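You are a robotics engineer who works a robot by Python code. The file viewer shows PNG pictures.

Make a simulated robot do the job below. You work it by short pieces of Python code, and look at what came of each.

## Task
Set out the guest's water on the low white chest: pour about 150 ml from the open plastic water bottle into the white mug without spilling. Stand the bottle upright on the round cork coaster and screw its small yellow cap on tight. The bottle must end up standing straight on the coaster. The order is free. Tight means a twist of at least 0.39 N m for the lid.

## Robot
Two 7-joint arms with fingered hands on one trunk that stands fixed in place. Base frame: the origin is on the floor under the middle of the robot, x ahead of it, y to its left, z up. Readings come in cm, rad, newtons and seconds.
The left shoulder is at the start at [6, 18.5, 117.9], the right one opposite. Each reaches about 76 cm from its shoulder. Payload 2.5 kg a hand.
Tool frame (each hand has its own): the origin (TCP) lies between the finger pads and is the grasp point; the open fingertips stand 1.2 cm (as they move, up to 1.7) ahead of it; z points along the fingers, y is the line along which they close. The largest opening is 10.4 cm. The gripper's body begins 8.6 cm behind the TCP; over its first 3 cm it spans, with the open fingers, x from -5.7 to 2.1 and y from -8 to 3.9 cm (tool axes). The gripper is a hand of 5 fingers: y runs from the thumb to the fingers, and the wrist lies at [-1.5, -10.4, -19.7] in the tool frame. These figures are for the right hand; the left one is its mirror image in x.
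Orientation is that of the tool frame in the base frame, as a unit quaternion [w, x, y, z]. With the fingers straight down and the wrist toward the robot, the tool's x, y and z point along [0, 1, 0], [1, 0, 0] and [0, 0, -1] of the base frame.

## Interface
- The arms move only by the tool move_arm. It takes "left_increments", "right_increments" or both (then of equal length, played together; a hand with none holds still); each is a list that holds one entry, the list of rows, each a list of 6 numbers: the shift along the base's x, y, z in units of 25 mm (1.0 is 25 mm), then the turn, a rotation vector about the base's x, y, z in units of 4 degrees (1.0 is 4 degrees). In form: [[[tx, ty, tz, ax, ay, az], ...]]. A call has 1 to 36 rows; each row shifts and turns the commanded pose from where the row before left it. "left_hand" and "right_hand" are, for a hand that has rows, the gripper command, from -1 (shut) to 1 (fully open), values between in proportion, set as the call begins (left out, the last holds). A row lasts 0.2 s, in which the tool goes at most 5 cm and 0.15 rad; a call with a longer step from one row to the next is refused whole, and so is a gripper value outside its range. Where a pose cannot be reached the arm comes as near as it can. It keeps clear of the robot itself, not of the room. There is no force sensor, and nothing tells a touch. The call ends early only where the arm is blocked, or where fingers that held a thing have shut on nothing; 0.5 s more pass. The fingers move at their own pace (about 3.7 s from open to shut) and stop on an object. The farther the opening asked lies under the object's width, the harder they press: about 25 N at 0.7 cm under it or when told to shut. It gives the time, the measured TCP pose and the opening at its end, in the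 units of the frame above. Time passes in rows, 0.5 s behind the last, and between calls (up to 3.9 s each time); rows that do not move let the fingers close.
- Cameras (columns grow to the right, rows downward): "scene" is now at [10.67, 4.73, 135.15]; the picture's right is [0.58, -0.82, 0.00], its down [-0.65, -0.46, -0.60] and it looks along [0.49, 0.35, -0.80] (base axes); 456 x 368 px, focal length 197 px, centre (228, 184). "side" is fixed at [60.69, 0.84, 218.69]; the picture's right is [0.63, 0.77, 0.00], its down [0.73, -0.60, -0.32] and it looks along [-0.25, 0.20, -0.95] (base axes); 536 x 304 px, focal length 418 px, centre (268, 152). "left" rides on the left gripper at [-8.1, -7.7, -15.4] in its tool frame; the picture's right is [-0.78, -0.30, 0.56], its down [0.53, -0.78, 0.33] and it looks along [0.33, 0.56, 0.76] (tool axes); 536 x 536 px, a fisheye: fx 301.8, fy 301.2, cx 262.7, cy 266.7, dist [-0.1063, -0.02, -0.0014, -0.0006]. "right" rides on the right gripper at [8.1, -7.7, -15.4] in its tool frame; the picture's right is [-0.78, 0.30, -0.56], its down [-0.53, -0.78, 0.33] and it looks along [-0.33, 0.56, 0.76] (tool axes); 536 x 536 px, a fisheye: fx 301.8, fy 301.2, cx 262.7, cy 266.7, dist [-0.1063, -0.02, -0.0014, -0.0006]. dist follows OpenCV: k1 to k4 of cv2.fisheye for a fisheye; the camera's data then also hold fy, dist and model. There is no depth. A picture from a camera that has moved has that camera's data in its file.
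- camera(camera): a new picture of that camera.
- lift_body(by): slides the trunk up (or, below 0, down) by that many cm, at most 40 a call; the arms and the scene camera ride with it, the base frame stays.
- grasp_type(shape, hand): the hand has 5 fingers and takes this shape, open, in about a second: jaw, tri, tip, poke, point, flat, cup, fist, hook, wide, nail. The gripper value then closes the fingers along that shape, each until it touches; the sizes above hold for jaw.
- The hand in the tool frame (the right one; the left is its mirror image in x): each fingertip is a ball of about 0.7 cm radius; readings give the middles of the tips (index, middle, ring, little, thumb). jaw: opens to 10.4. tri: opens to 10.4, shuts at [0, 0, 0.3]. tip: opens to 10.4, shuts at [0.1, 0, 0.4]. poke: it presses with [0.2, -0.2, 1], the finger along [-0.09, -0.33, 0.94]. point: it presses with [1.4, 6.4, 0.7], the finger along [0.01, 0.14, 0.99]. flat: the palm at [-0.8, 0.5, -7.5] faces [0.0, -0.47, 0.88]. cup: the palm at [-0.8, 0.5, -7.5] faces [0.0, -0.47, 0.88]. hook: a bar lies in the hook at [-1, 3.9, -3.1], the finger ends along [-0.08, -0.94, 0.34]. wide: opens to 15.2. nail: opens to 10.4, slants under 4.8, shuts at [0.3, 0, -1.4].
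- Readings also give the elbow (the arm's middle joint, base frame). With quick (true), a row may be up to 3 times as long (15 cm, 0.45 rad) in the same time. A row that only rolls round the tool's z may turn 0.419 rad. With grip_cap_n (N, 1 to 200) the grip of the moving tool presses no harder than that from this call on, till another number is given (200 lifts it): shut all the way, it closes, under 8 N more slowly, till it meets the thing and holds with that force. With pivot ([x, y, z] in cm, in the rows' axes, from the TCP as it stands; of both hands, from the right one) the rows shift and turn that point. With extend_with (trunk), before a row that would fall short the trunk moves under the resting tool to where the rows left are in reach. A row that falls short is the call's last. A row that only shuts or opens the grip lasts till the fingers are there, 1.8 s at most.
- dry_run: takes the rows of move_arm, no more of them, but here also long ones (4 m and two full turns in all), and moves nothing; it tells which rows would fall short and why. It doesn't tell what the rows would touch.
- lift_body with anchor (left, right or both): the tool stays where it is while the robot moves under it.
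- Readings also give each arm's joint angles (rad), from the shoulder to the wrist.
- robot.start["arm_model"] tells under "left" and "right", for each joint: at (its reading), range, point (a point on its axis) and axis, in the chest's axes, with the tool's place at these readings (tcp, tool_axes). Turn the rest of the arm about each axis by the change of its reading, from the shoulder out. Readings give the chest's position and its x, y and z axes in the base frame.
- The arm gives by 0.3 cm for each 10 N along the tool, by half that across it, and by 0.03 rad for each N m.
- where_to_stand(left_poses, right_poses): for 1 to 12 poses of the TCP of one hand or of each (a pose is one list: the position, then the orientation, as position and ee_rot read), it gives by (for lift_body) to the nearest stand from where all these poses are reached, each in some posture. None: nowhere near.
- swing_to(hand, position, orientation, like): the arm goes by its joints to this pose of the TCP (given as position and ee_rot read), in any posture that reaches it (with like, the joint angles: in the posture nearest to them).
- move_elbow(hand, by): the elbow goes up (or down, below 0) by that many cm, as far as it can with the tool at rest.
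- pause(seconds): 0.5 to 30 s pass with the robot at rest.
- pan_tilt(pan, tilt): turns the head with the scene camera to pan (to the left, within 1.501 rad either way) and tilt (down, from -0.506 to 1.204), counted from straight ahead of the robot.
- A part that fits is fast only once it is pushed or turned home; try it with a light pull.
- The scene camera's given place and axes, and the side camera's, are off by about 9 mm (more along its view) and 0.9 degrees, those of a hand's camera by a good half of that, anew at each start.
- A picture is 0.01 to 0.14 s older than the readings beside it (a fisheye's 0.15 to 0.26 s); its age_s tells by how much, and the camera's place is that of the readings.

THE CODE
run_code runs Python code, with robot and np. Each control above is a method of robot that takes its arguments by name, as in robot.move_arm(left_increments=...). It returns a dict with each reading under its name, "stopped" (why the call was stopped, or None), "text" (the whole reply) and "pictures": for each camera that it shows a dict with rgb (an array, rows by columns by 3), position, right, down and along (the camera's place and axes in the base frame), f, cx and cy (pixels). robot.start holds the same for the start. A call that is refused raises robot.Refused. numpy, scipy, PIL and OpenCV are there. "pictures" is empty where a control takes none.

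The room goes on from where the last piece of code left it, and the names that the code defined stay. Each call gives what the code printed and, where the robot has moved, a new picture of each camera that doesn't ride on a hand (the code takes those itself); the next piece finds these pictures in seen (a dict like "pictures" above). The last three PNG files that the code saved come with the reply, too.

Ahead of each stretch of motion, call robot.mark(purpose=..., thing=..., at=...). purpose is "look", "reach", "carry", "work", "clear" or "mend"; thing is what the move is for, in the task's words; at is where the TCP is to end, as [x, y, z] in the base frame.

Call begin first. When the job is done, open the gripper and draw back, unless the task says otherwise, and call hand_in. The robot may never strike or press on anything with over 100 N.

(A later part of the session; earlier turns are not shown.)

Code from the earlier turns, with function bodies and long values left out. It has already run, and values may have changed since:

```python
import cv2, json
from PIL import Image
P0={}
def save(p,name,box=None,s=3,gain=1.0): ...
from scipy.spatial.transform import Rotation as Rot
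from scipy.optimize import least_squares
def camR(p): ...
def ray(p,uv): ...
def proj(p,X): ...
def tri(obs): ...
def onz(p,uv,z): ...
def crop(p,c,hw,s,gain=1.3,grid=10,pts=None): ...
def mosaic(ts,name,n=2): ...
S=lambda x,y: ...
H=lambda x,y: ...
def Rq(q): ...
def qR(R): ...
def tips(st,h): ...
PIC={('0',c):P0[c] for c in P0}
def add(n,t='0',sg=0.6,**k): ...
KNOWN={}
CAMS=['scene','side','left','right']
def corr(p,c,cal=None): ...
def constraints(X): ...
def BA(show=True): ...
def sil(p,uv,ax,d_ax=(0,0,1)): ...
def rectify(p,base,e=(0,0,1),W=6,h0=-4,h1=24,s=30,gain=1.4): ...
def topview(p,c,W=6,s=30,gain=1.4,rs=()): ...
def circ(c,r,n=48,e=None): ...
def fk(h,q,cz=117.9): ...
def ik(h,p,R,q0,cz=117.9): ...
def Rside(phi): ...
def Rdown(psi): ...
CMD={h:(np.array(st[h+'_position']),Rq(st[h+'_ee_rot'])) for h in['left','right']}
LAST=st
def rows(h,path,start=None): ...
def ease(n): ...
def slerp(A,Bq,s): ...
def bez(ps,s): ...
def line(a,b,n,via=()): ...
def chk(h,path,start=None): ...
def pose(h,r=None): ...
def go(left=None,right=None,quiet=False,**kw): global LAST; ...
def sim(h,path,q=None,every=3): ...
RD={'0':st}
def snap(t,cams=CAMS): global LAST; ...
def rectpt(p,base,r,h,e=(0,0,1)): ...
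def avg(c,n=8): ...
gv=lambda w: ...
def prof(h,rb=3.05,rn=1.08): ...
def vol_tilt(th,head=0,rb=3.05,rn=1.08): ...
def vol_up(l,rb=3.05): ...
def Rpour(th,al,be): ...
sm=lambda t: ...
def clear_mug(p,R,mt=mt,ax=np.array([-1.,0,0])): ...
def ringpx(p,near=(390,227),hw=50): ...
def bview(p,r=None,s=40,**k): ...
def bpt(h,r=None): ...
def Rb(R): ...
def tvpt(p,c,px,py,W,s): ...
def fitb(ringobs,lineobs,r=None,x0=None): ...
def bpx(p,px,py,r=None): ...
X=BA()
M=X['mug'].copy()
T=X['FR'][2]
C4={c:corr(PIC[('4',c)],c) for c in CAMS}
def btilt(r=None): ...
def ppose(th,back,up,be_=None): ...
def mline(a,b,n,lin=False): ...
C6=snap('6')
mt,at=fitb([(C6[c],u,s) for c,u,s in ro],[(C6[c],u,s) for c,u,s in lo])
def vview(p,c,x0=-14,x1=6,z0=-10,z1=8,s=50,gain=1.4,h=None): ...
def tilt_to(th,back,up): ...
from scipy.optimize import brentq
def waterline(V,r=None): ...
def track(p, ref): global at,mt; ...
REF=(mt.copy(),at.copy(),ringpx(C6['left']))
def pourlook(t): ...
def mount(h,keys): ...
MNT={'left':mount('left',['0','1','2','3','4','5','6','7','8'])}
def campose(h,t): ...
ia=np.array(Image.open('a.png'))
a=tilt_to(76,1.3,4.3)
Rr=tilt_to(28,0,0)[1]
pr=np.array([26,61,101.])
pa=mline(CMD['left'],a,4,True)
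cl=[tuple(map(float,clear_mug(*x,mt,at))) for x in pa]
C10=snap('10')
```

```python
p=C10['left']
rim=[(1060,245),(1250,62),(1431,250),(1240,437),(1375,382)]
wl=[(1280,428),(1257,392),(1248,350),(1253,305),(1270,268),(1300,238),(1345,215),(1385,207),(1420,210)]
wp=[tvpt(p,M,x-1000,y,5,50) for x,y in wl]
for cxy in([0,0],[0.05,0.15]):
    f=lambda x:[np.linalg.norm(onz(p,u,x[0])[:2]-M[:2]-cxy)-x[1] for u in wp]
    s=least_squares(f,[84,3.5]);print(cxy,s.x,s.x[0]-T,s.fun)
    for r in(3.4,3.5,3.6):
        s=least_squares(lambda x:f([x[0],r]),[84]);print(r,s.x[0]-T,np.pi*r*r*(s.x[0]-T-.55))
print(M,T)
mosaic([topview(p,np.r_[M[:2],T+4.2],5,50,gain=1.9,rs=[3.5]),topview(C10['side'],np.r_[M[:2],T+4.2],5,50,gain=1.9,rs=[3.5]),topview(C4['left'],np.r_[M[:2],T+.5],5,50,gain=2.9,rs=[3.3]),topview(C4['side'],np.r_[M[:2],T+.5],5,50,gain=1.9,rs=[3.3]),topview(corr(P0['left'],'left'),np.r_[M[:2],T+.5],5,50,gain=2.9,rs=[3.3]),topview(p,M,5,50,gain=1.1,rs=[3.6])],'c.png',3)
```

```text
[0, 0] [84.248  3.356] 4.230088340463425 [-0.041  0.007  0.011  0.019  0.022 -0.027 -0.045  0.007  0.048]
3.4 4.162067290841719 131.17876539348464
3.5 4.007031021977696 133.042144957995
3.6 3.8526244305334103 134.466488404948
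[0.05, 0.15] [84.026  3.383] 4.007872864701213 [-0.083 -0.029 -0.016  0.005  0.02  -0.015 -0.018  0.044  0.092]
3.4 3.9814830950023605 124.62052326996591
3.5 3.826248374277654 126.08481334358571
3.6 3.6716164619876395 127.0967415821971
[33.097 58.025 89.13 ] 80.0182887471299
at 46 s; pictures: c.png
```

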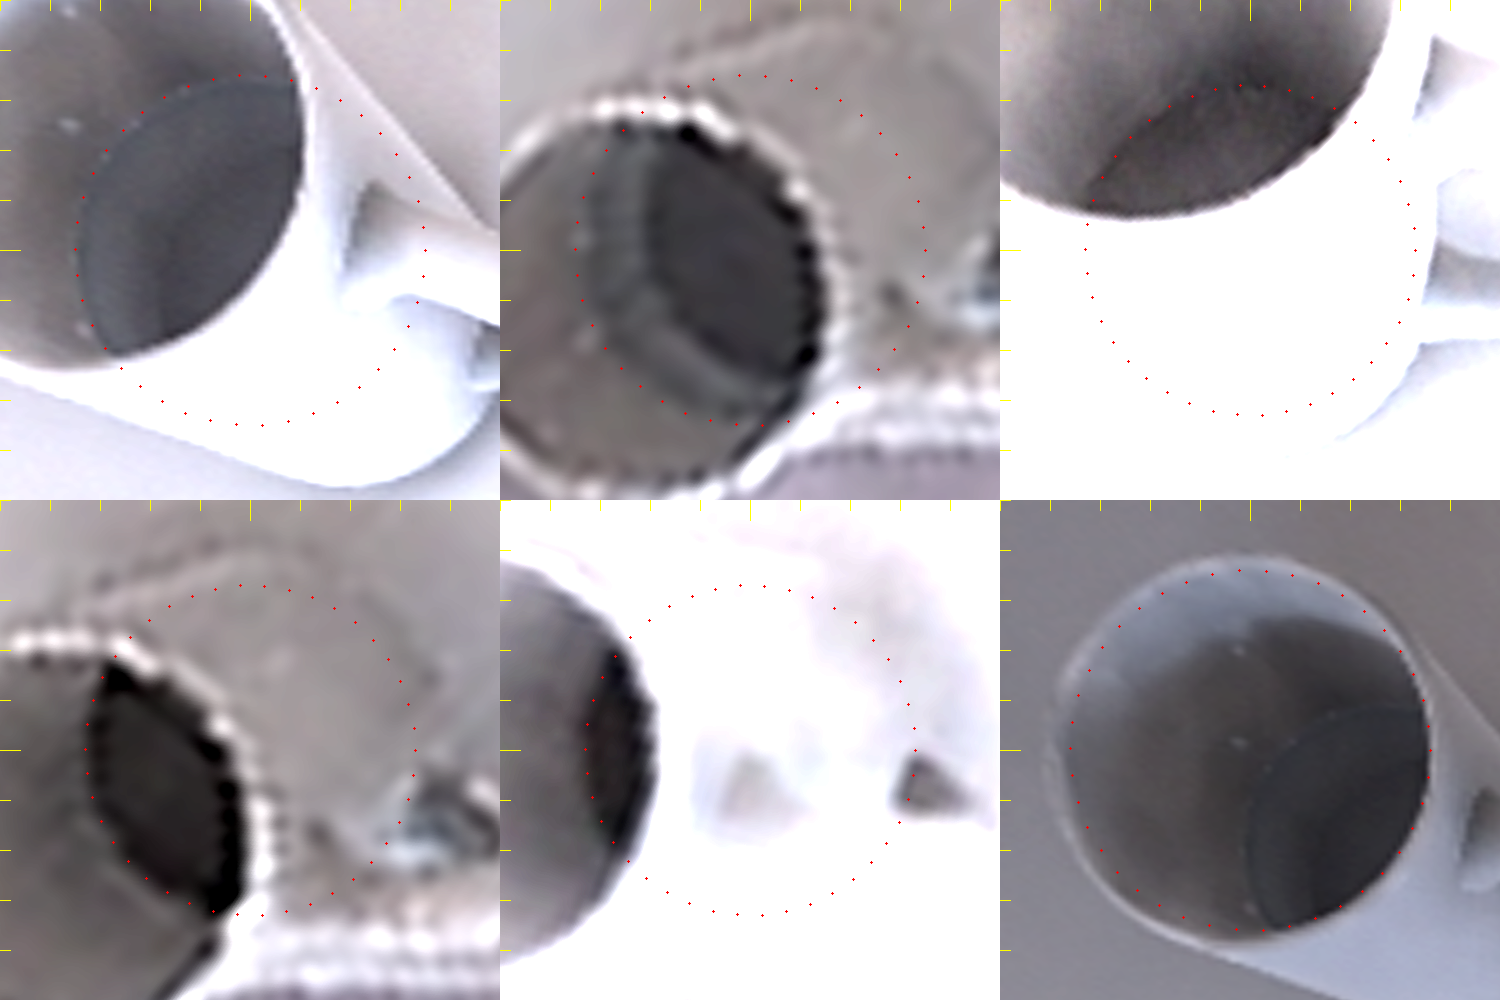

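```python
q0=np.array(LAST['right_joint angles'])
for loc in[(43,7),(46,12),(42,17),(38,5),(48,2)]:
    P=np.r_[loc,101.3];q=q0.copy()
    for p_,R_ in line(CMD['right'],(P,Rdown(30)),6): q,e=ik('right',p_,R_,q)
    out=[]
    for sg in(1,-1):
        qq=q.copy();psi=30
        while abs(psi)<270:
            q2,e=ik('right',P,Rdown(psi+sg*10),qq)
            if e>.15: break
            qq=q2;psi+=sg*10
        out.append((psi,np.round(qq,2),np.round(fk('right',qq)[2][3])))
    print(loc,out)
for loc in[(43,7),(42,17)]:
  for sg in(1,-1):
    P=np.r_[loc,101.3]
    pa=line(CMD['right'],(P,Rdown(30)),4)+[(P,Rdown(30+sg*10*i)) for i in range(1,20)]
    print(loc,sg,robot.dry_run(right_increments=[rows('right',pa)])['text'][:420])
```

```text
(43, 7) [(60, array([ 1.52,  0.41, -1.4 ,  1.77, -1.79,  1.11, -2.81]), array([ 32., -27., 117.])), (-80, array([ 1.83, -0.37, -1.83,  0.94, -1.49,  2.01, -0.55]), array([ 30.,  -7., 124.]))]
(46, 12) [(60, array([ 1.53,  0.2 , -1.4 ,  1.49, -1.78,  1.1 , -2.88]), array([ 33., -22., 117.])), (-40, array([ 1.71, -0.34, -1.62,  1.07, -1.99,  1.86, -1.13]), array([ 31.,  -8., 121.]))]
(42, 17) [(70, array([ 1.54,  0.06, -1.42,  1.45, -1.73,  1.08, -2.96]), array([ 33., -18., 117.])), (-20, array([ 1.72, -0.37, -1.6 ,  1.22, -2.03,  1.77, -1.26]), array([ 30.,  -7., 121.]))]
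(38, 5) [(70, array([ 1.51,  0.53, -1.39,  1.96, -1.7 ,  1.1 , -2.91]), array([ 30., -30., 117.])), (-270, array([ 2.19,  0.34, -2.22,  1.8 , -0.53,  0.56,  2.34]), array([ 28., -26., 132.]))]
(48, 2) [(50, array([ 1.5 ,  0.5 , -1.37,  1.68, -1.81,  1.13, -2.82]), array([ 31., -30., 117.])), (-90, array([ 1.79, -0.32, -1.9 ,  0.71, -1.51,  2.01, -0.66]), array([ 31.,  -8., 123.]))]
(43, 7) 1 right hand would fall short: row 9, 10, 11, 12, 13, 14, 15, 16, 17, 18, 19, 20, 21, 22, 23 (row 9: joint 7 at its end (1 is at the shoulder); short by 0.0 cm and 0.209 rad; no clear posture reaches the last pose from here; it does with the tool turned by [0.332, -0.401, 0.0] rad about the base axes; with extend_with the robot looks for a place from which the rows are in reach)
right fingertips at the last pose, as no
(43, 7) -1 right hand would fall short: row 17, 18, 19, 20, 21, 22, 23 (row 17: joint 2, 6 at its end (1 is at the shoulder); short by 0.2 cm and 0.175 rad; no clear posture reaches the last pose from here; it does with the tool turned by [0.175, -0.489, 0.0] rad about the base axes; with extend_with the robot looks for a place from which the rows are in reach)
right fingertips at the last pose, as now bent (base frame): [[37.6
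(42, 17) 1 right hand would fall short: row 9, 10, 11, 12, 13, 14, 15, 16, 17, 18, 19, 20, 21, 22, 23 (row 9: joint 7 at its end (1 is at the shoulder); short by 0.1 cm and 0.14 rad; no clear posture reaches the last pose from here; with extend_with the robot looks for a place from which the rows are in reach)
right fingertips at the last pose, as now bent (base frame): [[37.8, 12.8, 101.0], [36.6, 14.0, 100.9], [35.6, 15.3, 10
(42, 17) -1 right hand would fall short: row 10, 11, 12, 13, 14, 15, 16, 17, 18, 19, 20, 21, 22, 23 (row 10: joint 2 at its end (1 is at the shoulder); short by 0.1 cm and 0.07 rad; no clear posture reaches the last pose from here; with extend_with the robot looks for a place from which the rows are in reach)
right fingertips at the last pose, as now bent (base frame): [[36.6, 14.4, 101.0], [36.0, 16.0, 100.9], [35.4, 17.6, 101.
at 47 s; pictures: scene, side
```

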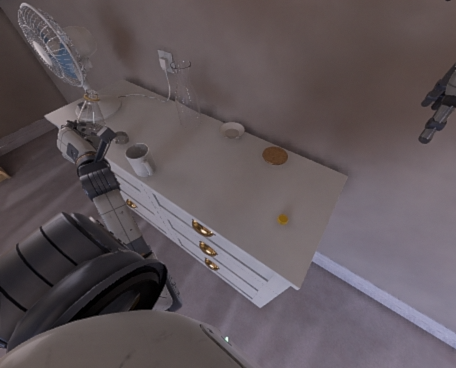

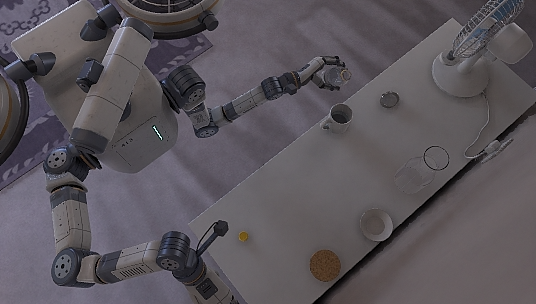

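```python
for loc in[(38,5),(38,3),(36,4),(40,2)]:
    P=np.r_[loc,101.3]
    pa=line(CMD['right'],(P,Rdown(55)),4)+[(P,Rdown(55-10*i)) for i in range(1,33)]
    Rl=Rb(Rside(-75));pL=np.r_[loc,T+21.2]-Rl.apply(mt)
    pl_=line(CMD['left'],(pL,Rl),4,via=[[55,40,110]]);pl_+=[pl_[-1]]*32
    print(loc,robot.dry_run(right_increments=[rows('right',pa)],left_increments=[rows('left',pl_)])['text'][:500])
P=np.r_[37.5,3.5,101.3]
pa=line(CMD['right'],(P,Rdown(55)),4)+[(P,Rdown(55-10*i)) for i in range(1,33)]
sim('right',pa,every=2)
Rl=Rb(Rside(-80));pL=np.r_[37.5,3.5,T+21.2]-Rl.apply(mt)
sim('left',line(CMD['left'],(pL,Rl),20,via=[[50,40,110]]))
sim('right',line(CMD['right'],(np.array([43,7,81.2]),Rdown(50)),10))
```

```text
(38, 5) every row is in reach
left fingertips at the last pose, as now bent (base frame): [[41.4, 3.8, 90.8], [41.5, 4.0, 89.2], [41.7, 4.9, 87.6], [42.3, 6.5, 86.5], [35.4, 2.4, 90.2]]
right fingertips at the last pose, as now bent (base frame): [[36.8, 10.7, 101.0], [38.4, 10.9, 100.9], [40.1, 11.1, 101.3], [41.6, 11.0, 103.2], [38.4, -0.9, 101.1]]
(38, 3) every row is in reach
left fingertips at the last pose, as now bent (base frame): [[41.4, 1.8, 90.8], [41.5, 2.0, 89.2], [41.7, 2.9, 87.6], [42.3, 4.5, 86.5], [35.4, 0.4, 90.2]]
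right fingertips at the last pose, as now bent (base frame): [[36.8, 8.7, 101.0], [38.4, 8.9, 100.9], [40.1, 9.1, 101.3], [41.6, 9.0, 103.2], [38.4, -2.9, 101.1]]
(36, 4) every row is in reach
left fingertips at the last pose, as now bent (base frame): [[39.4, 2.8, 90.8], [39.5, 3.0, 89.2], [39.7, 3.9, 87.6], [40.3, 5.5, 86.5], [33.4, 1.4, 90.2]]
right fingertips at the last pose, as now bent (base frame): [[34.8, 9.7, 101.0], [36.5, 9.9, 100.9], [38.1, 10.1, 101.3], [39.7, 10.0, 103.2], [36.4, -1.9, 101.1]]
(40, 2) every row is in reach
left fingertips at the last pose, as now bent (base frame): [[43.4, 0.8, 90.8], [43.4, 1.0, 89.2], [43.6, 1.9, 87.6], [44.2, 3.5, 86.5], [37.4, -0.6, 90.2]]
right fingertips at the last pose, as now bent (base frame): [[38.8, 7.7, 101.0], [40.4, 7.9, 100.9], [42.1, 8.1, 101.3], [43.6, 8.0, 103.2], [40.4, -3.9, 101.1]]
0 [ 51.6  -4.9 113.3] [ 1.72  0.47 -1.22  1.59 -1.96  1.6  -2.24] 0.0 elb [ 31. -29. 122.] wr [ 41.  -8. 133.]
2 [ 40.1   2.  103.5] [ 1.49  0.57 -1.28  2.05 -1.91  1.31 -2.47] 0.0 elb [ 30. -32. 117.] wr [ 34.  -7. 123.]
4 [ 37.5   3.5 101.3] [ 1.47  0.53 -1.34  2.15 -2.02  1.32 -2.3 ] 0.0 elb [ 30. -30. 116.] wr [ 31.  -5. 121.]
6 [ 37.5   3.5 101.3] [ 1.52  0.43 -1.4   2.18 -2.14  1.54 -1.86] 0.0 elb [ 31. -28. 117.] wr [ 29.  -2. 121.]
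8 [ 37.5   3.5 101.3] [ 1.59  0.29 -1.46  2.14 -2.14  1.75 -1.47] 0.0 elb [ 32. -24. 119.] wr [ 27.   1. 121.]
10 [ 37.5   3.5 101.3] [ 1.66  0.15 -1.53  2.02 -2.03  1.91 -1.11] 0.0 elb [ 33. -21. 120.] wr [ 27.   5. 121.]
12 [ 37.5   3.5 101.3] [ 1.73  0.03 -1.59  1.86 -1.86  1.99 -0.79] 0.0 elb [ 33. -17. 122.] wr [ 28.   8. 121.]
14 [ 37.5   3.5 101.3] [ 1.81 -0.07 -1.67  1.67 -1.64  2.01 -0.51] 0.0 elb [ 32. -15. 124.] wr [ 30.  11. 121.]
16 [ 37.5   3.5 101.3] [ 1.86 -0.15 -1.75  1.47 -1.43  2.01 -0.29] 0.0 elb [ 31. -12. 125.] wr [ 33.  13. 121.]
18 [ 37.5   3.5 101.3] [ 1.89 -0.21 -1.83  1.27 -1.22  2.01 -0.09] 0.0 elb [ 31. -11. 126.] wr [ 37.  14. 121.]
20 [ 37.5   3.5 101.3] [ 1.89 -0.25 -1.91  1.1  -1.02  2.01  0.12] 0.0 elb [ 31. -10. 125.] wr [ 41.  14. 121.]
22 [ 37.5   3.5 101.3] [ 1.87 -0.23 -1.94  0.98 -0.87  2.    0.36] 0.0 elb [ 31. -10. 125.] wr [ 44.  12. 121.]
24 [ 37.5   3.5 101.3] [ 1.84 -0.18 -1.94  0.94 -0.73  1.94  0.63] 0.0 elb [ 31. -12. 124.] wr [ 46.   9. 121.]
26 [ 37.5   3.5 101.3] [ 1.84 -0.08 -1.94  1.   -0.62  1.81  0.92] 0.0 elb [ 32. -15. 124.] wr [ 48.   6. 121.]
28 [ 37.5   3.5 101.3] [ 1.85  0.06 -1.93  1.13 -0.55  1.62  1.2 ] 0.0 elb [ 32. -18. 125.] wr [ 48.   2. 121.]
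30 [ 37.5   3.5 101.3] [ 1.89  0.2  -1.95  1.31 -0.52  1.38  1.49] 0.0 elb [ 32. -22. 126.] wr [ 47.  -1. 121.]
32 [ 37.5   3.5 101.3] [ 1.95  0.33 -1.99  1.51 -0.53  1.1   1.78] 0.0 elb [ 31. -25. 127.] wr [ 45.  -4. 121.]
34 [ 37.5   3.5 101.3] [ 2.05  0.41 -2.08  1.71 -0.57  0.81  2.11] 0.0 elb [ 29. -28. 129.] wr [ 42.  -6. 121.]
35 [ 37.5   3.5 101.3] [ 2.13  0.42 -2.16  1.8  -0.6   0.65  2.28] 0.0 elb [ 28. -28. 130.] wr [ 40.  -7. 121.]
0 [ 26.3  60.7 101.1] [-0.   -0.03  1.16  2.14 -0.17 -0.57  1.06] 0.0 elb [ 7. 20. 91.] wr [ 16.  41. 103.]
3 [ 30.6  56.4 102.6] [-0.09  0.02  1.05  2.24 -0.02 -0.72  1.06] 0.0 elb [ 5. 21. 91.] wr [ 17.  39. 105.]
6 [ 36.7  47.8 103.8] [-0.2   0.11  0.9   2.36  0.26 -0.87  1.06] 0.0 elb [ 2. 23. 92.] wr [ 18.  37. 107.]
9 [ 41.   35.8 102.7] [-0.31  0.19  0.71  2.4   0.59 -0.85  1.02] 0.0 elb [-1. 25. 92.] wr [ 19.  34. 107.]
12 [41.9 22.1 99. ] [-0.42  0.25  0.42  2.34  0.91 -0.66  0.82] 0.0 elb [-3. 26. 94.] wr [ 21.  30. 102.]
15 [40.1  9.8 93.8] [-0.42  0.33  0.05  2.16  1.28 -0.48  0.42] 0.0 elb [-3. 27. 94.] wr [23. 24. 96.]
18 [38.2  2.6 90.3] [-0.36  0.26 -0.12  1.99  1.55 -0.53  0.04] 0.0 elb [-1. 25. 93.] wr [24. 20. 91.]
19 [38.   2.1 90. ] [-0.35  0.25 -0.14  1.97  1.57 -0.53  0.02] 0.0 elb [-1. 25. 93.] wr [24. 20. 91.]
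0 [ 53.9  -6.  114.6] [ 1.76  0.42 -1.24  1.45 -1.99  1.63 -2.21] 0.0 elb [ 31. -28. 123.] wr [ 43.  -8. 134.]
3 [ 50.3  -1.7 103.5] [ 1.56  0.5  -1.37  1.74 -2.06  1.37 -2.21] 0.0 elb [ 31. -30. 118.] wr [ 41.  -6. 123.]
6 [45.4  4.1 88.6] [ 1.29  0.45 -1.59  1.76 -2.29  1.   -2.34] 0.0 elb [ 30. -28. 111.] wr [ 38.  -4. 108.]
9 [43.   7.  81.2] [ 1.18  0.35 -1.71  1.62 -2.36  0.78 -2.46] 0.0 elb [ 30. -26. 108.] wr [ 37.  -2. 101.]
at 47 s; pictures: scene, side
```

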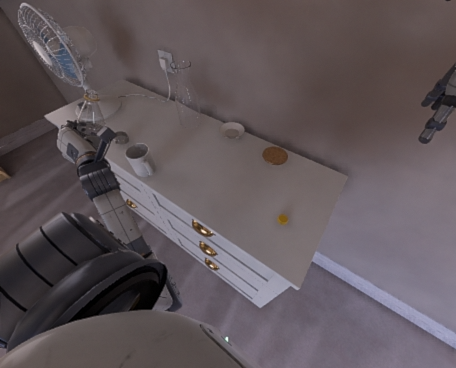

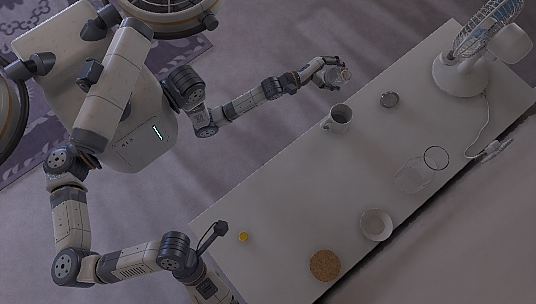

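```python
CAP=X['cap'].copy();ct=np.array([-0.2,0,0]);Rc=Rdown(50)
pc=np.r_[CAP[:2],T+1.17]-Rc.apply(ct)
Rl=Rb(Rside(-60));pm=np.array([43,29,98.])
pl_=line(CMD['left'],(pm,Rl),24,via=[[27,56,110],[42,44,106]])
pr_=line(CMD['right'],(pc+[0,0,4],Rc),24,via=[pc+[0,0,18]])
cl=[tuple(map(float,clear_mug(*x,mt,at))) for x in pl_];print(cl);chk('left',pl_);chk('right',pr_)
d=robot.dry_run(right_increments=[rows('right',pr_)],left_increments=[rows('left',pl_)])['text'];print(d)
assert min(c[0] for c in cl)>3 and 'every row is in reach' in d
robot.mark(purpose='reach',thing='small yellow cap',at=pc.tolist())
LAST=robot.grasp_type(shape='tri',hand='right')
go(left=pl_,right=pr_,right_hand=gv(5.5))
C11=snap('11');print(ringpx(C11['left']),LAST['right_fingertips'])
save(C11['left'],'a.png',None,2,1.3);save(C11['right'],'b.png',None,2,1.3)
mosaic([topview(C11[k],CAP,4,60,gain=1.5,rs=[1.55]) for k in CAMS],'c.png',2)
```

```text
[(5.8, 11.1), (6.1, 11.4), (6.4, 12.0), (6.3, 12.7), (6.3, 13.4), (6.3, 14.2), (6.4, 14.8), (6.5, 15.4), (6.8, 15.8), (7.0, 15.9), (7.2, 15.9), (7.3, 15.7), (7.6, 15.3), (7.5, 14.7), (7.7, 13.9), (8.8, 13.1), (10.4, 12.2), (12.1, 11.3), (12.8, 10.4), (13.6, 9.6), (14.5, 9.0), (15.2, 8.5), (15.7, 8.1), (15.8, 8.0)]
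left 24 max step cm 2.693128923019574 rad 0.10531927136536912
right 24 max step cm 2.3148275087565557 rad 0.054415419323599765
every row is in reach
left fingertips at the last pose, as now bent (base frame): [[45.5, 29.9, 98.8], [45.6, 30.1, 97.2], [45.5, 31.0, 95.6], [45.7, 32.7, 94.5], [40.1, 27.0, 98.2]]
right fingertips at the last pose, as now bent (base frame): [[46.1, 12.0, 84.9], [47.4, 10.9, 84.8], [48.7, 9.9, 85.2], [49.7, 8.7, 87.1], [39.0, 2.6, 85.0]]
52.8 left [42.87 28.98 98.  ] err [-0.13 -0.02  0.  ] [ 0.342  0.18  -0.072] open 4.17 q [-0.297, 0.426, 0.592, 1.89, 1.735, -0.836, 0.274] elbow [0.3, 30.63, 94.36] chest [0.03, 0.03, 117.82]
52.8 right [42.79  7.14 85.26] err [-0.132 -0.034  0.072] [-0.215  0.078 -0.24 ] open 5.39 q [1.211, 0.379, -1.606, 1.721, -2.3, 0.911, -2.496] elbow [30.23, -26.43, 108.65] chest [0.03, 0.03, 117.82]
[373.479 209.28  405.232] [[0.86, 3.37, 0.34], [-0.88, 3.38, 0.27], [-2.5, -0.78, -5.5], [-3.62, -0.82, -6.19], [-0.06, -3.61, 0.34]]
at 53 s; pictures: scene, side, a.png, b.png, c.png
```

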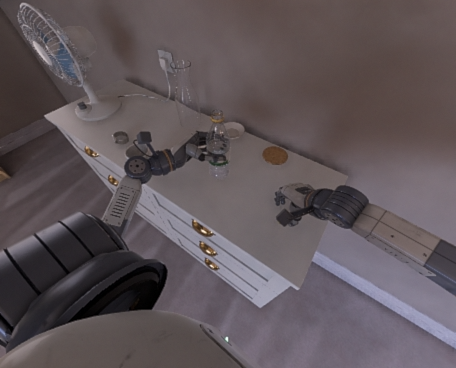

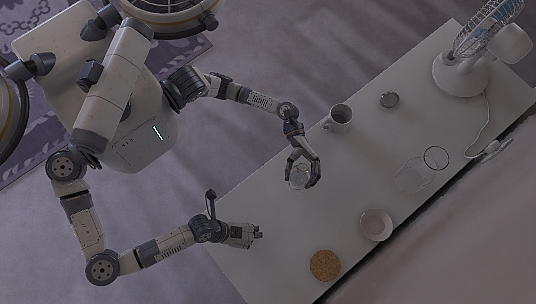

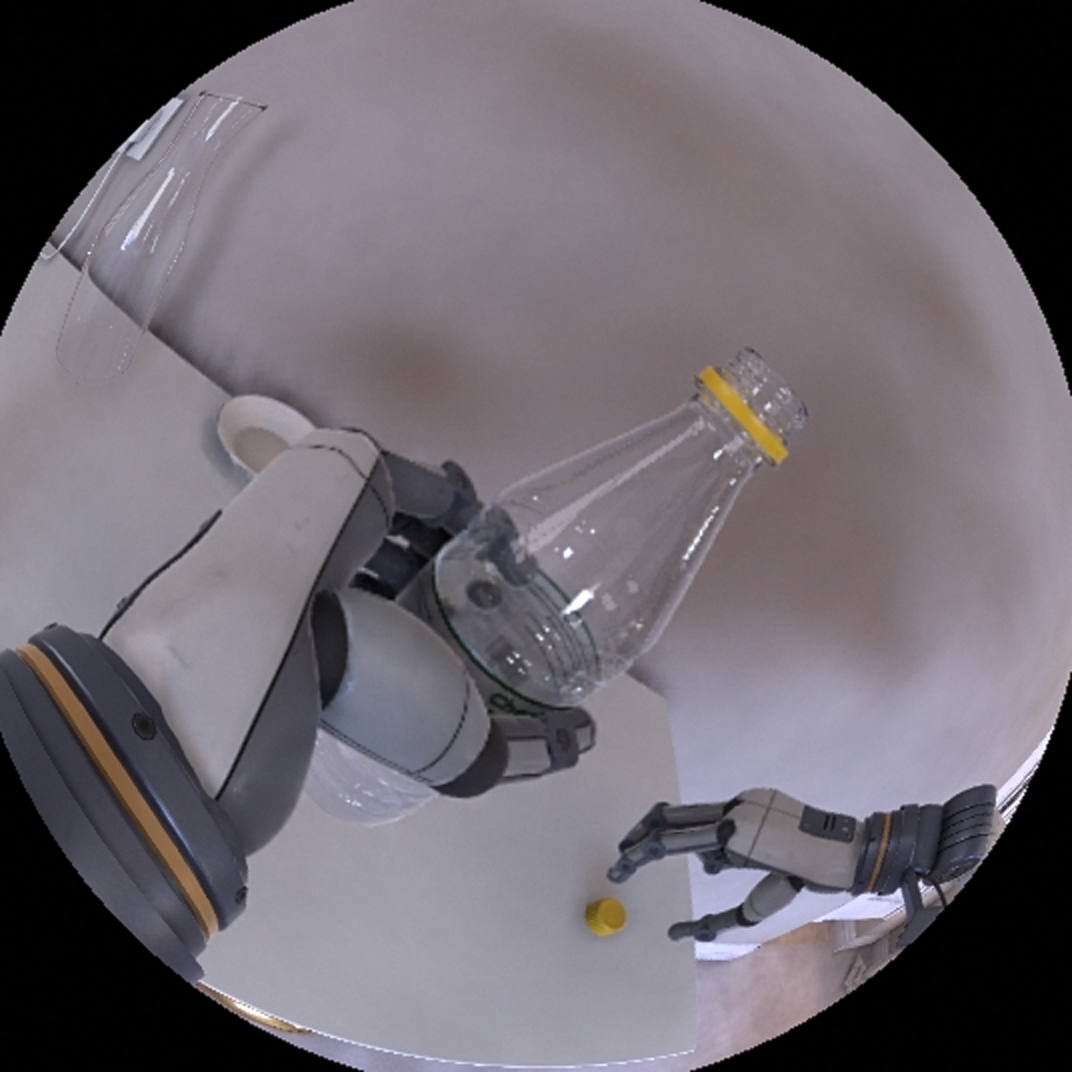

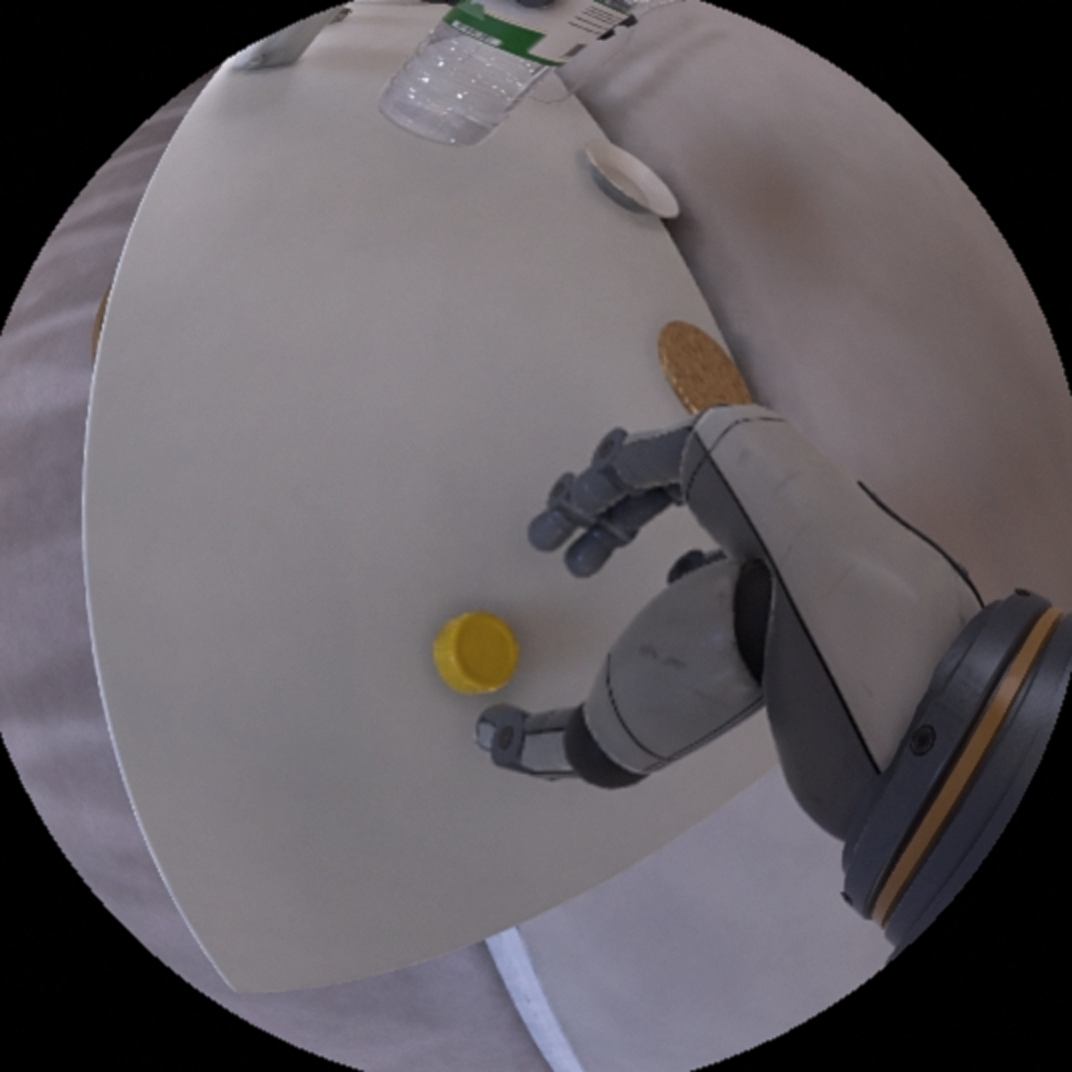

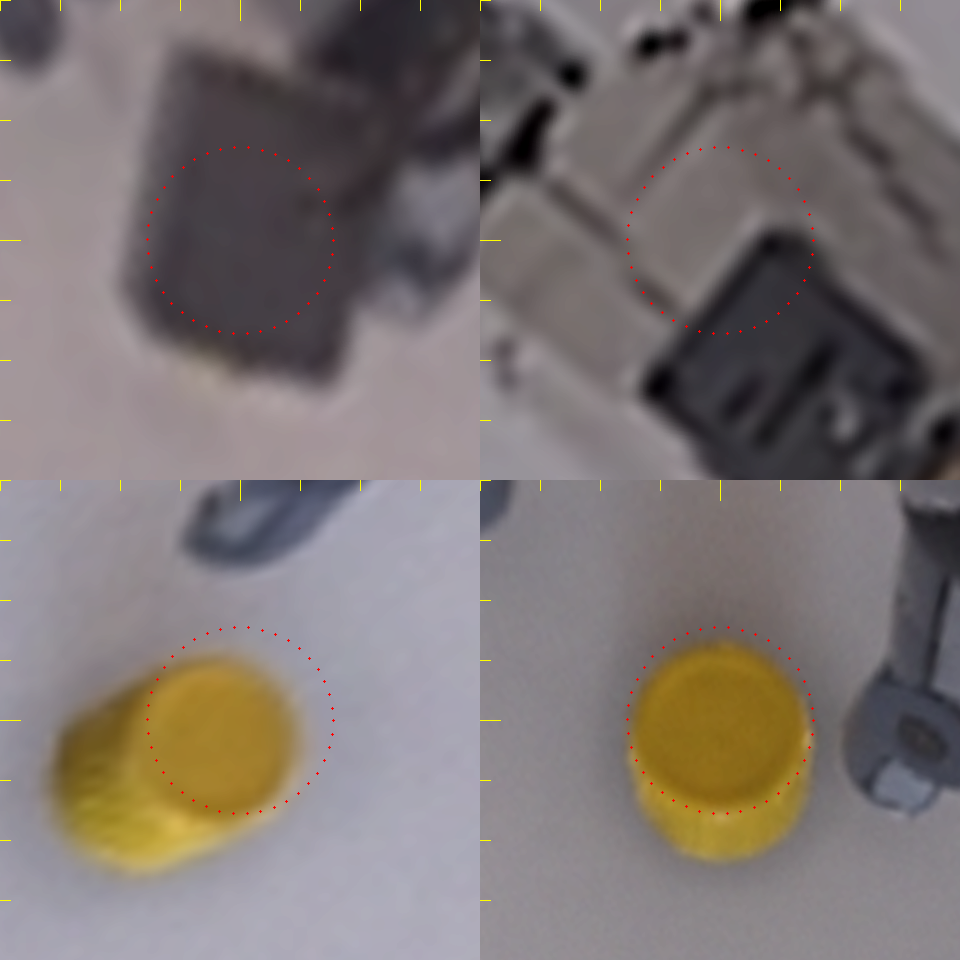

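```python
TR1=tips(RD['11'],'right');TL1=tips(RD['11'],'left')
ts=[crop(C11['right'],(282,272),24,10,1.8,10,proj(C11['right'],TR1)),crop(C11['right'],(250,365),24,10,1.8,10,proj(C11['right'],TR1)),crop(C11['left'],(324,448),30,8,1.5,10,proj(C11['left'],TR1)),
crop(C11['right'],(118,496),24,10,1.5,10,proj(C11['right'],X['FR'])),crop(C11['left'],(333,349),24,10,1.5,10,proj(C11['left'],X['BR'])),crop(C11['right'],(352,187),30,8,1.5,10,proj(C11['right'],circ(X['coaster'],5.05)))]
mosaic(ts,'a.png',3)
mosaic([bview(C11[c],h0=-6) for c in['left','scene','right']],'b.png',3)
mosaic([topview(C11['side'],bpt(19.85),4,60,rs=[1.55]),topview(C11['side'],bpt(6.6),4,60,rs=[3.05])],'c.png')
```

```text
at 53 s; pictures: a.png, b.png, c.png
```

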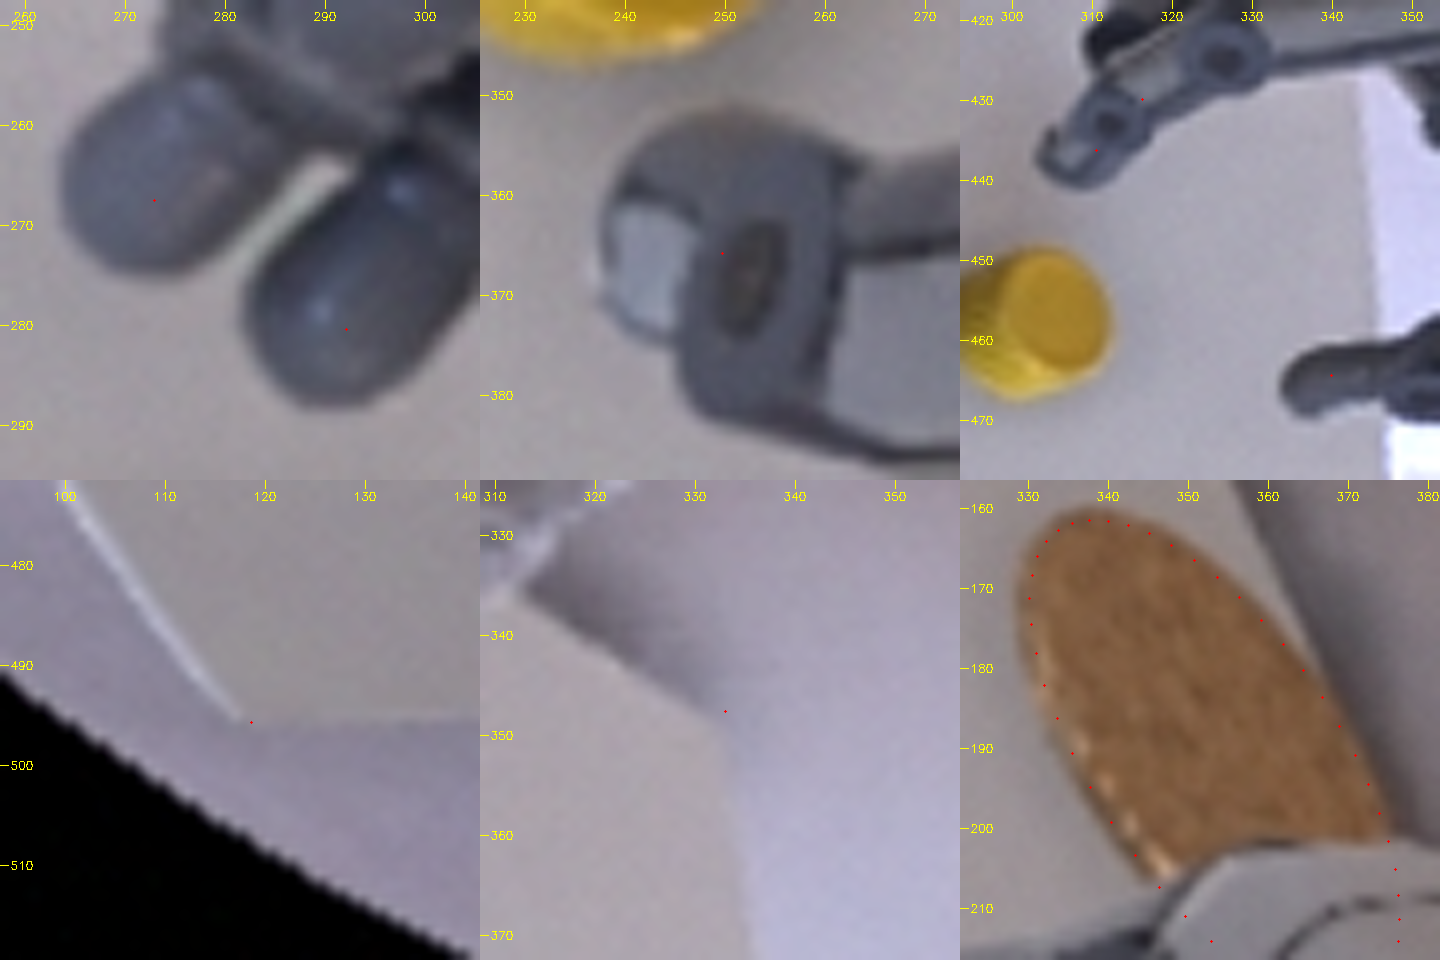

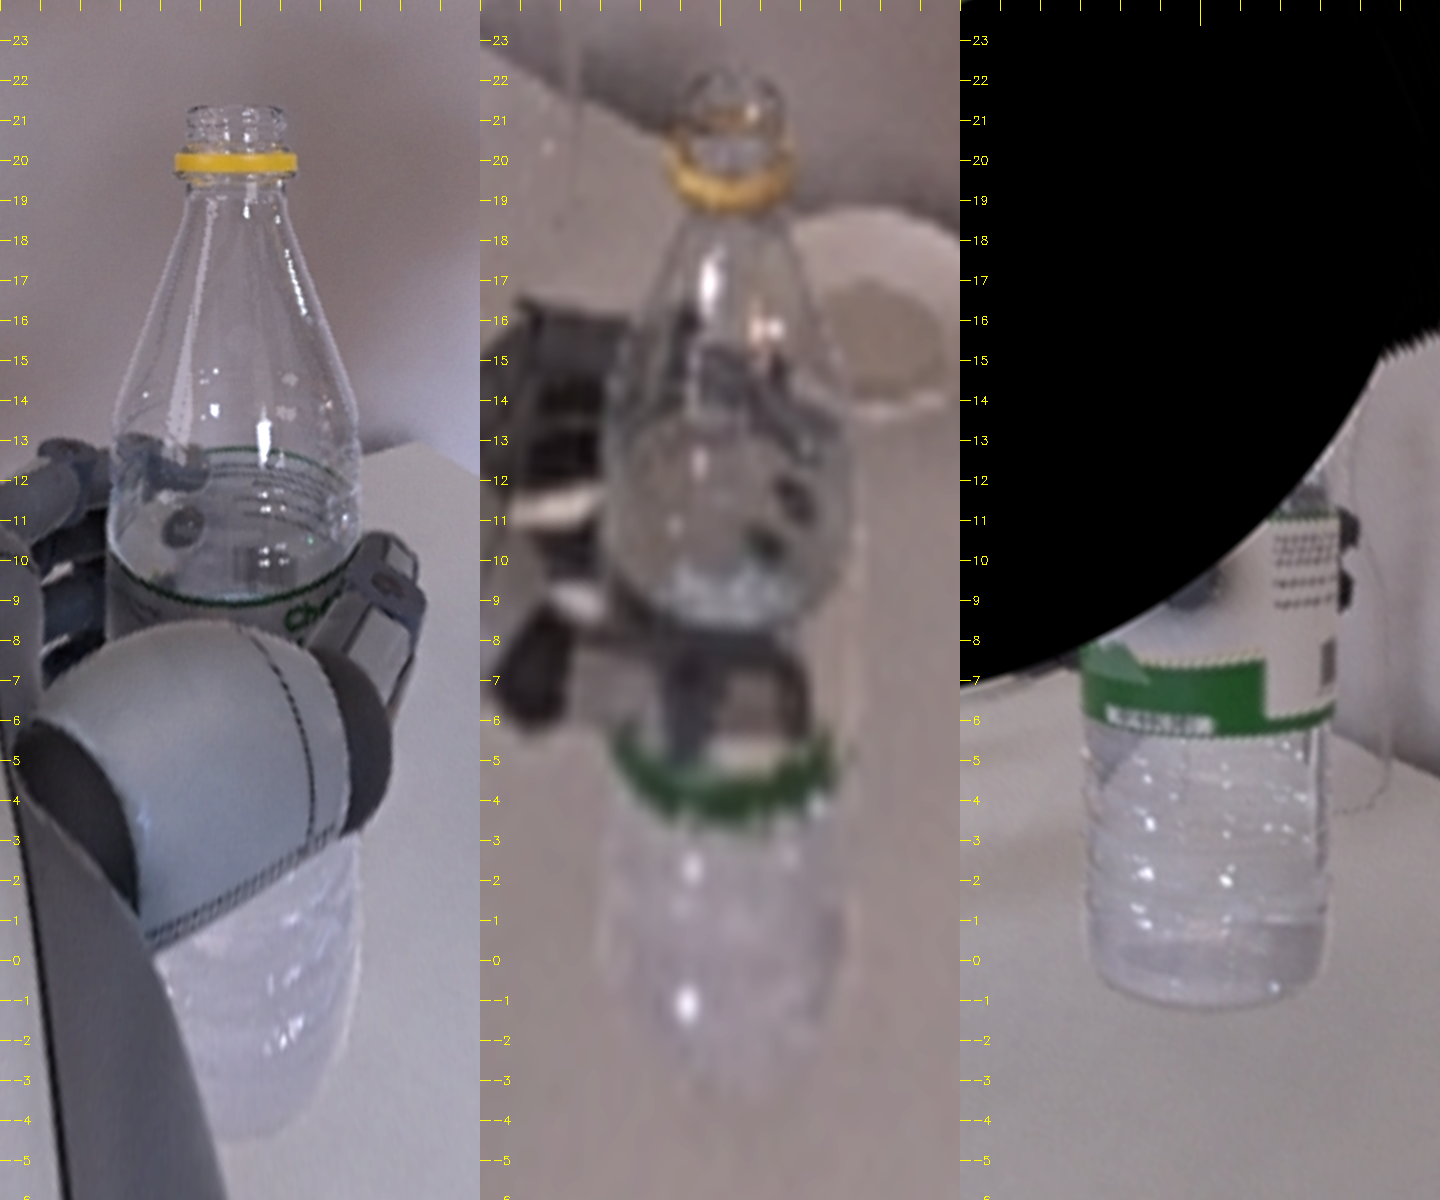

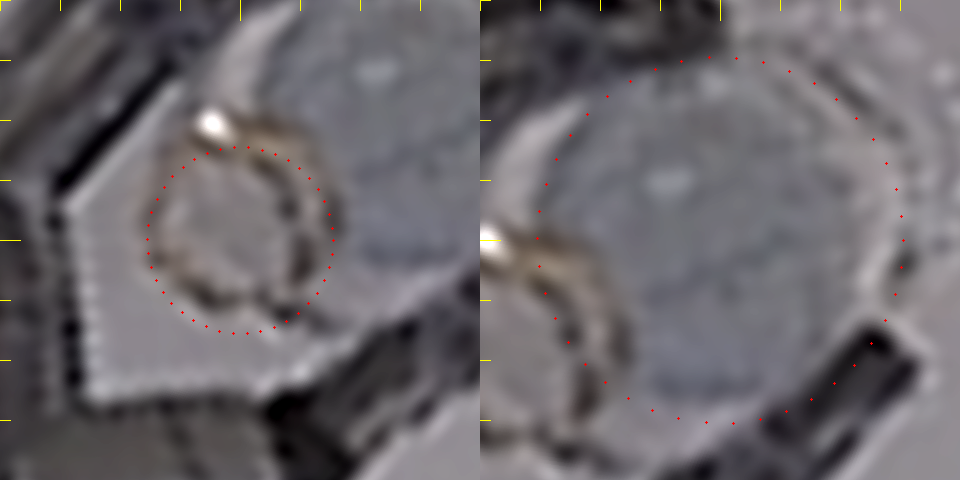

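```python
add('cap','11',sg=1,left=tvpt(C11['left'],CAP,213,737-480,4,60),right=tvpt(C11['right'],CAP,721-480,730-480,4,60))
add('FR','11',sg=1,right=(118.2,495.8));add('BR','11',sg=1,left=(333.3,349.5));add('coaster','11',sg=1,right=proj(C11['right'],X['coaster'])+[-.3,-.9])
for i in(0,1,4): KNOWN['R%d_11'%i]=TR1[i]
add('R0_11','11',sg=1,right=(273.3,265.5),left=(308.8,436.3));add('R1_11','11',sg=1,right=(291.3,278.8));add('R4_11','11',sg=1.2,left=(337.6,465.3))
X=BA();CAP=X['cap'].copy();print(CAP)
T=min(X['FR'][2],CAP[2]-1.38);print('T',T)
ct=np.array([0,-0.05,0]);pc=np.r_[CAP[:2],T+1.12]-Rc.apply(ct)+[0.1,0.03,0]
print(pc)
```

```text
cost 36.747106022969085 127
scene [-0.098 -0.547 -0.271] [-0.334  0.306  0.311]
side [-0.004 -0.422 -0.64 ] [-0.319  0.744 -0.015]
left [ 0.2   -0.073 -0.678] [-0.316 -0.357  0.183]
right [-0.304  0.591 -0.191] [-0.181 -0.633 -0.745]
BL [ 72.952 124.578  80.015] [0.303 0.455 0.166]
BR [72.953 -4.873 80.015] [0.199 0.117 0.163]
FL [ 28.256 124.578  80.022] [0.213 0.443 0.166]
FR [28.266 -4.881 80.015] [0.101 0.093 0.159]
cap [43.022  6.978 81.32 ] [0.088 0.067 0.137]
carafe [ 64.088  63.185 104.545] [0.298 0.409 0.44 ]
coaster [66.969 21.472 80.353] [0.157 0.11  0.183]
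dish [68.424 43.093 81.577] [0.201 0.17  0.252]
dishb [68.194 43.095 80.258] [0.196 0.198 0.22 ]
lid [38.397 78.901 81.27 ] [0.298 0.85  0.936]
mouth [ 58.741   7.15  101.209] [0.083 0.055 0.08 ]
mug [33.092 57.964 89.126] [0.125 0.113 0.204]
ring [58.741  7.145 99.85 ] [0.082 0.054 0.079]
water [58.739  7.143 91.84 ] [0.083 0.055 0.087]
res ('0', 'scene') dish [0.387 1.137]
res ('0', 'side') dish [0.347 0.939]
res ('1', 'left') cap [-1.594  0.854]
res ('1', 'left') dish [-0.071 -1.545]
[43.022  6.978 81.32 ]
T 79.93971794461088
[43.154  7.046 81.06 ]
at 53 s; pictures: none, as the robot has not moved
```

```python
pc[2]=80.98
go(right=line(CMD['right'],(pc,Rc),6),right_hand=gv(4.2))
Cx=snap('12a',['left','right'])
go(right=[CMD['right']],right_hand=-1)
C12=snap('12');print(LAST['right_fingertips'])
mosaic([crop(C[k],proj(C[k],CAP),hw,s,1.5) for C in(Cx,C12) for k,hw,s in[('left',30,10),('right',60,5)]],'a.png')
mosaic([rectify(C[k],np.r_[CAP[:2],T],W=4,h0=-2,h1=4,s=60) for k in['left','right'] for C in(C11,Cx,C12)],'b.png',3)
```

```text
54.5 right [43.02  7.12 81.21] err [-0.134  0.074  0.23 ] [-0.255 -0.029 -0.24 ] open 4.17 q [1.115, 0.354, -1.623, 1.62, -2.374, 0.831, -2.527] elbow [29.69, -25.98, 106.49] chest [-0.07, 0.03, 117.93]
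56.2 right [43.13  7.11 81.14] err [-0.024  0.064  0.16 ] [ 0.108 -0.039 -0.24 ] open 2.18 q [1.114, 0.354, -1.623, 1.62, -2.377, 0.826, -2.525] elbow [29.69, -25.98, 106.49] chest [-0.06, 0.04, 117.93]
[[0.92, 1.89, 0.38], [-0.96, 1.66, 0.28], [-2.47, -0.66, -5.95], [-3.67, -0.86, -6.59], [-0.04, -2.07, 0.18]]
at 56 s; pictures: scene, side, a.png, b.png
```

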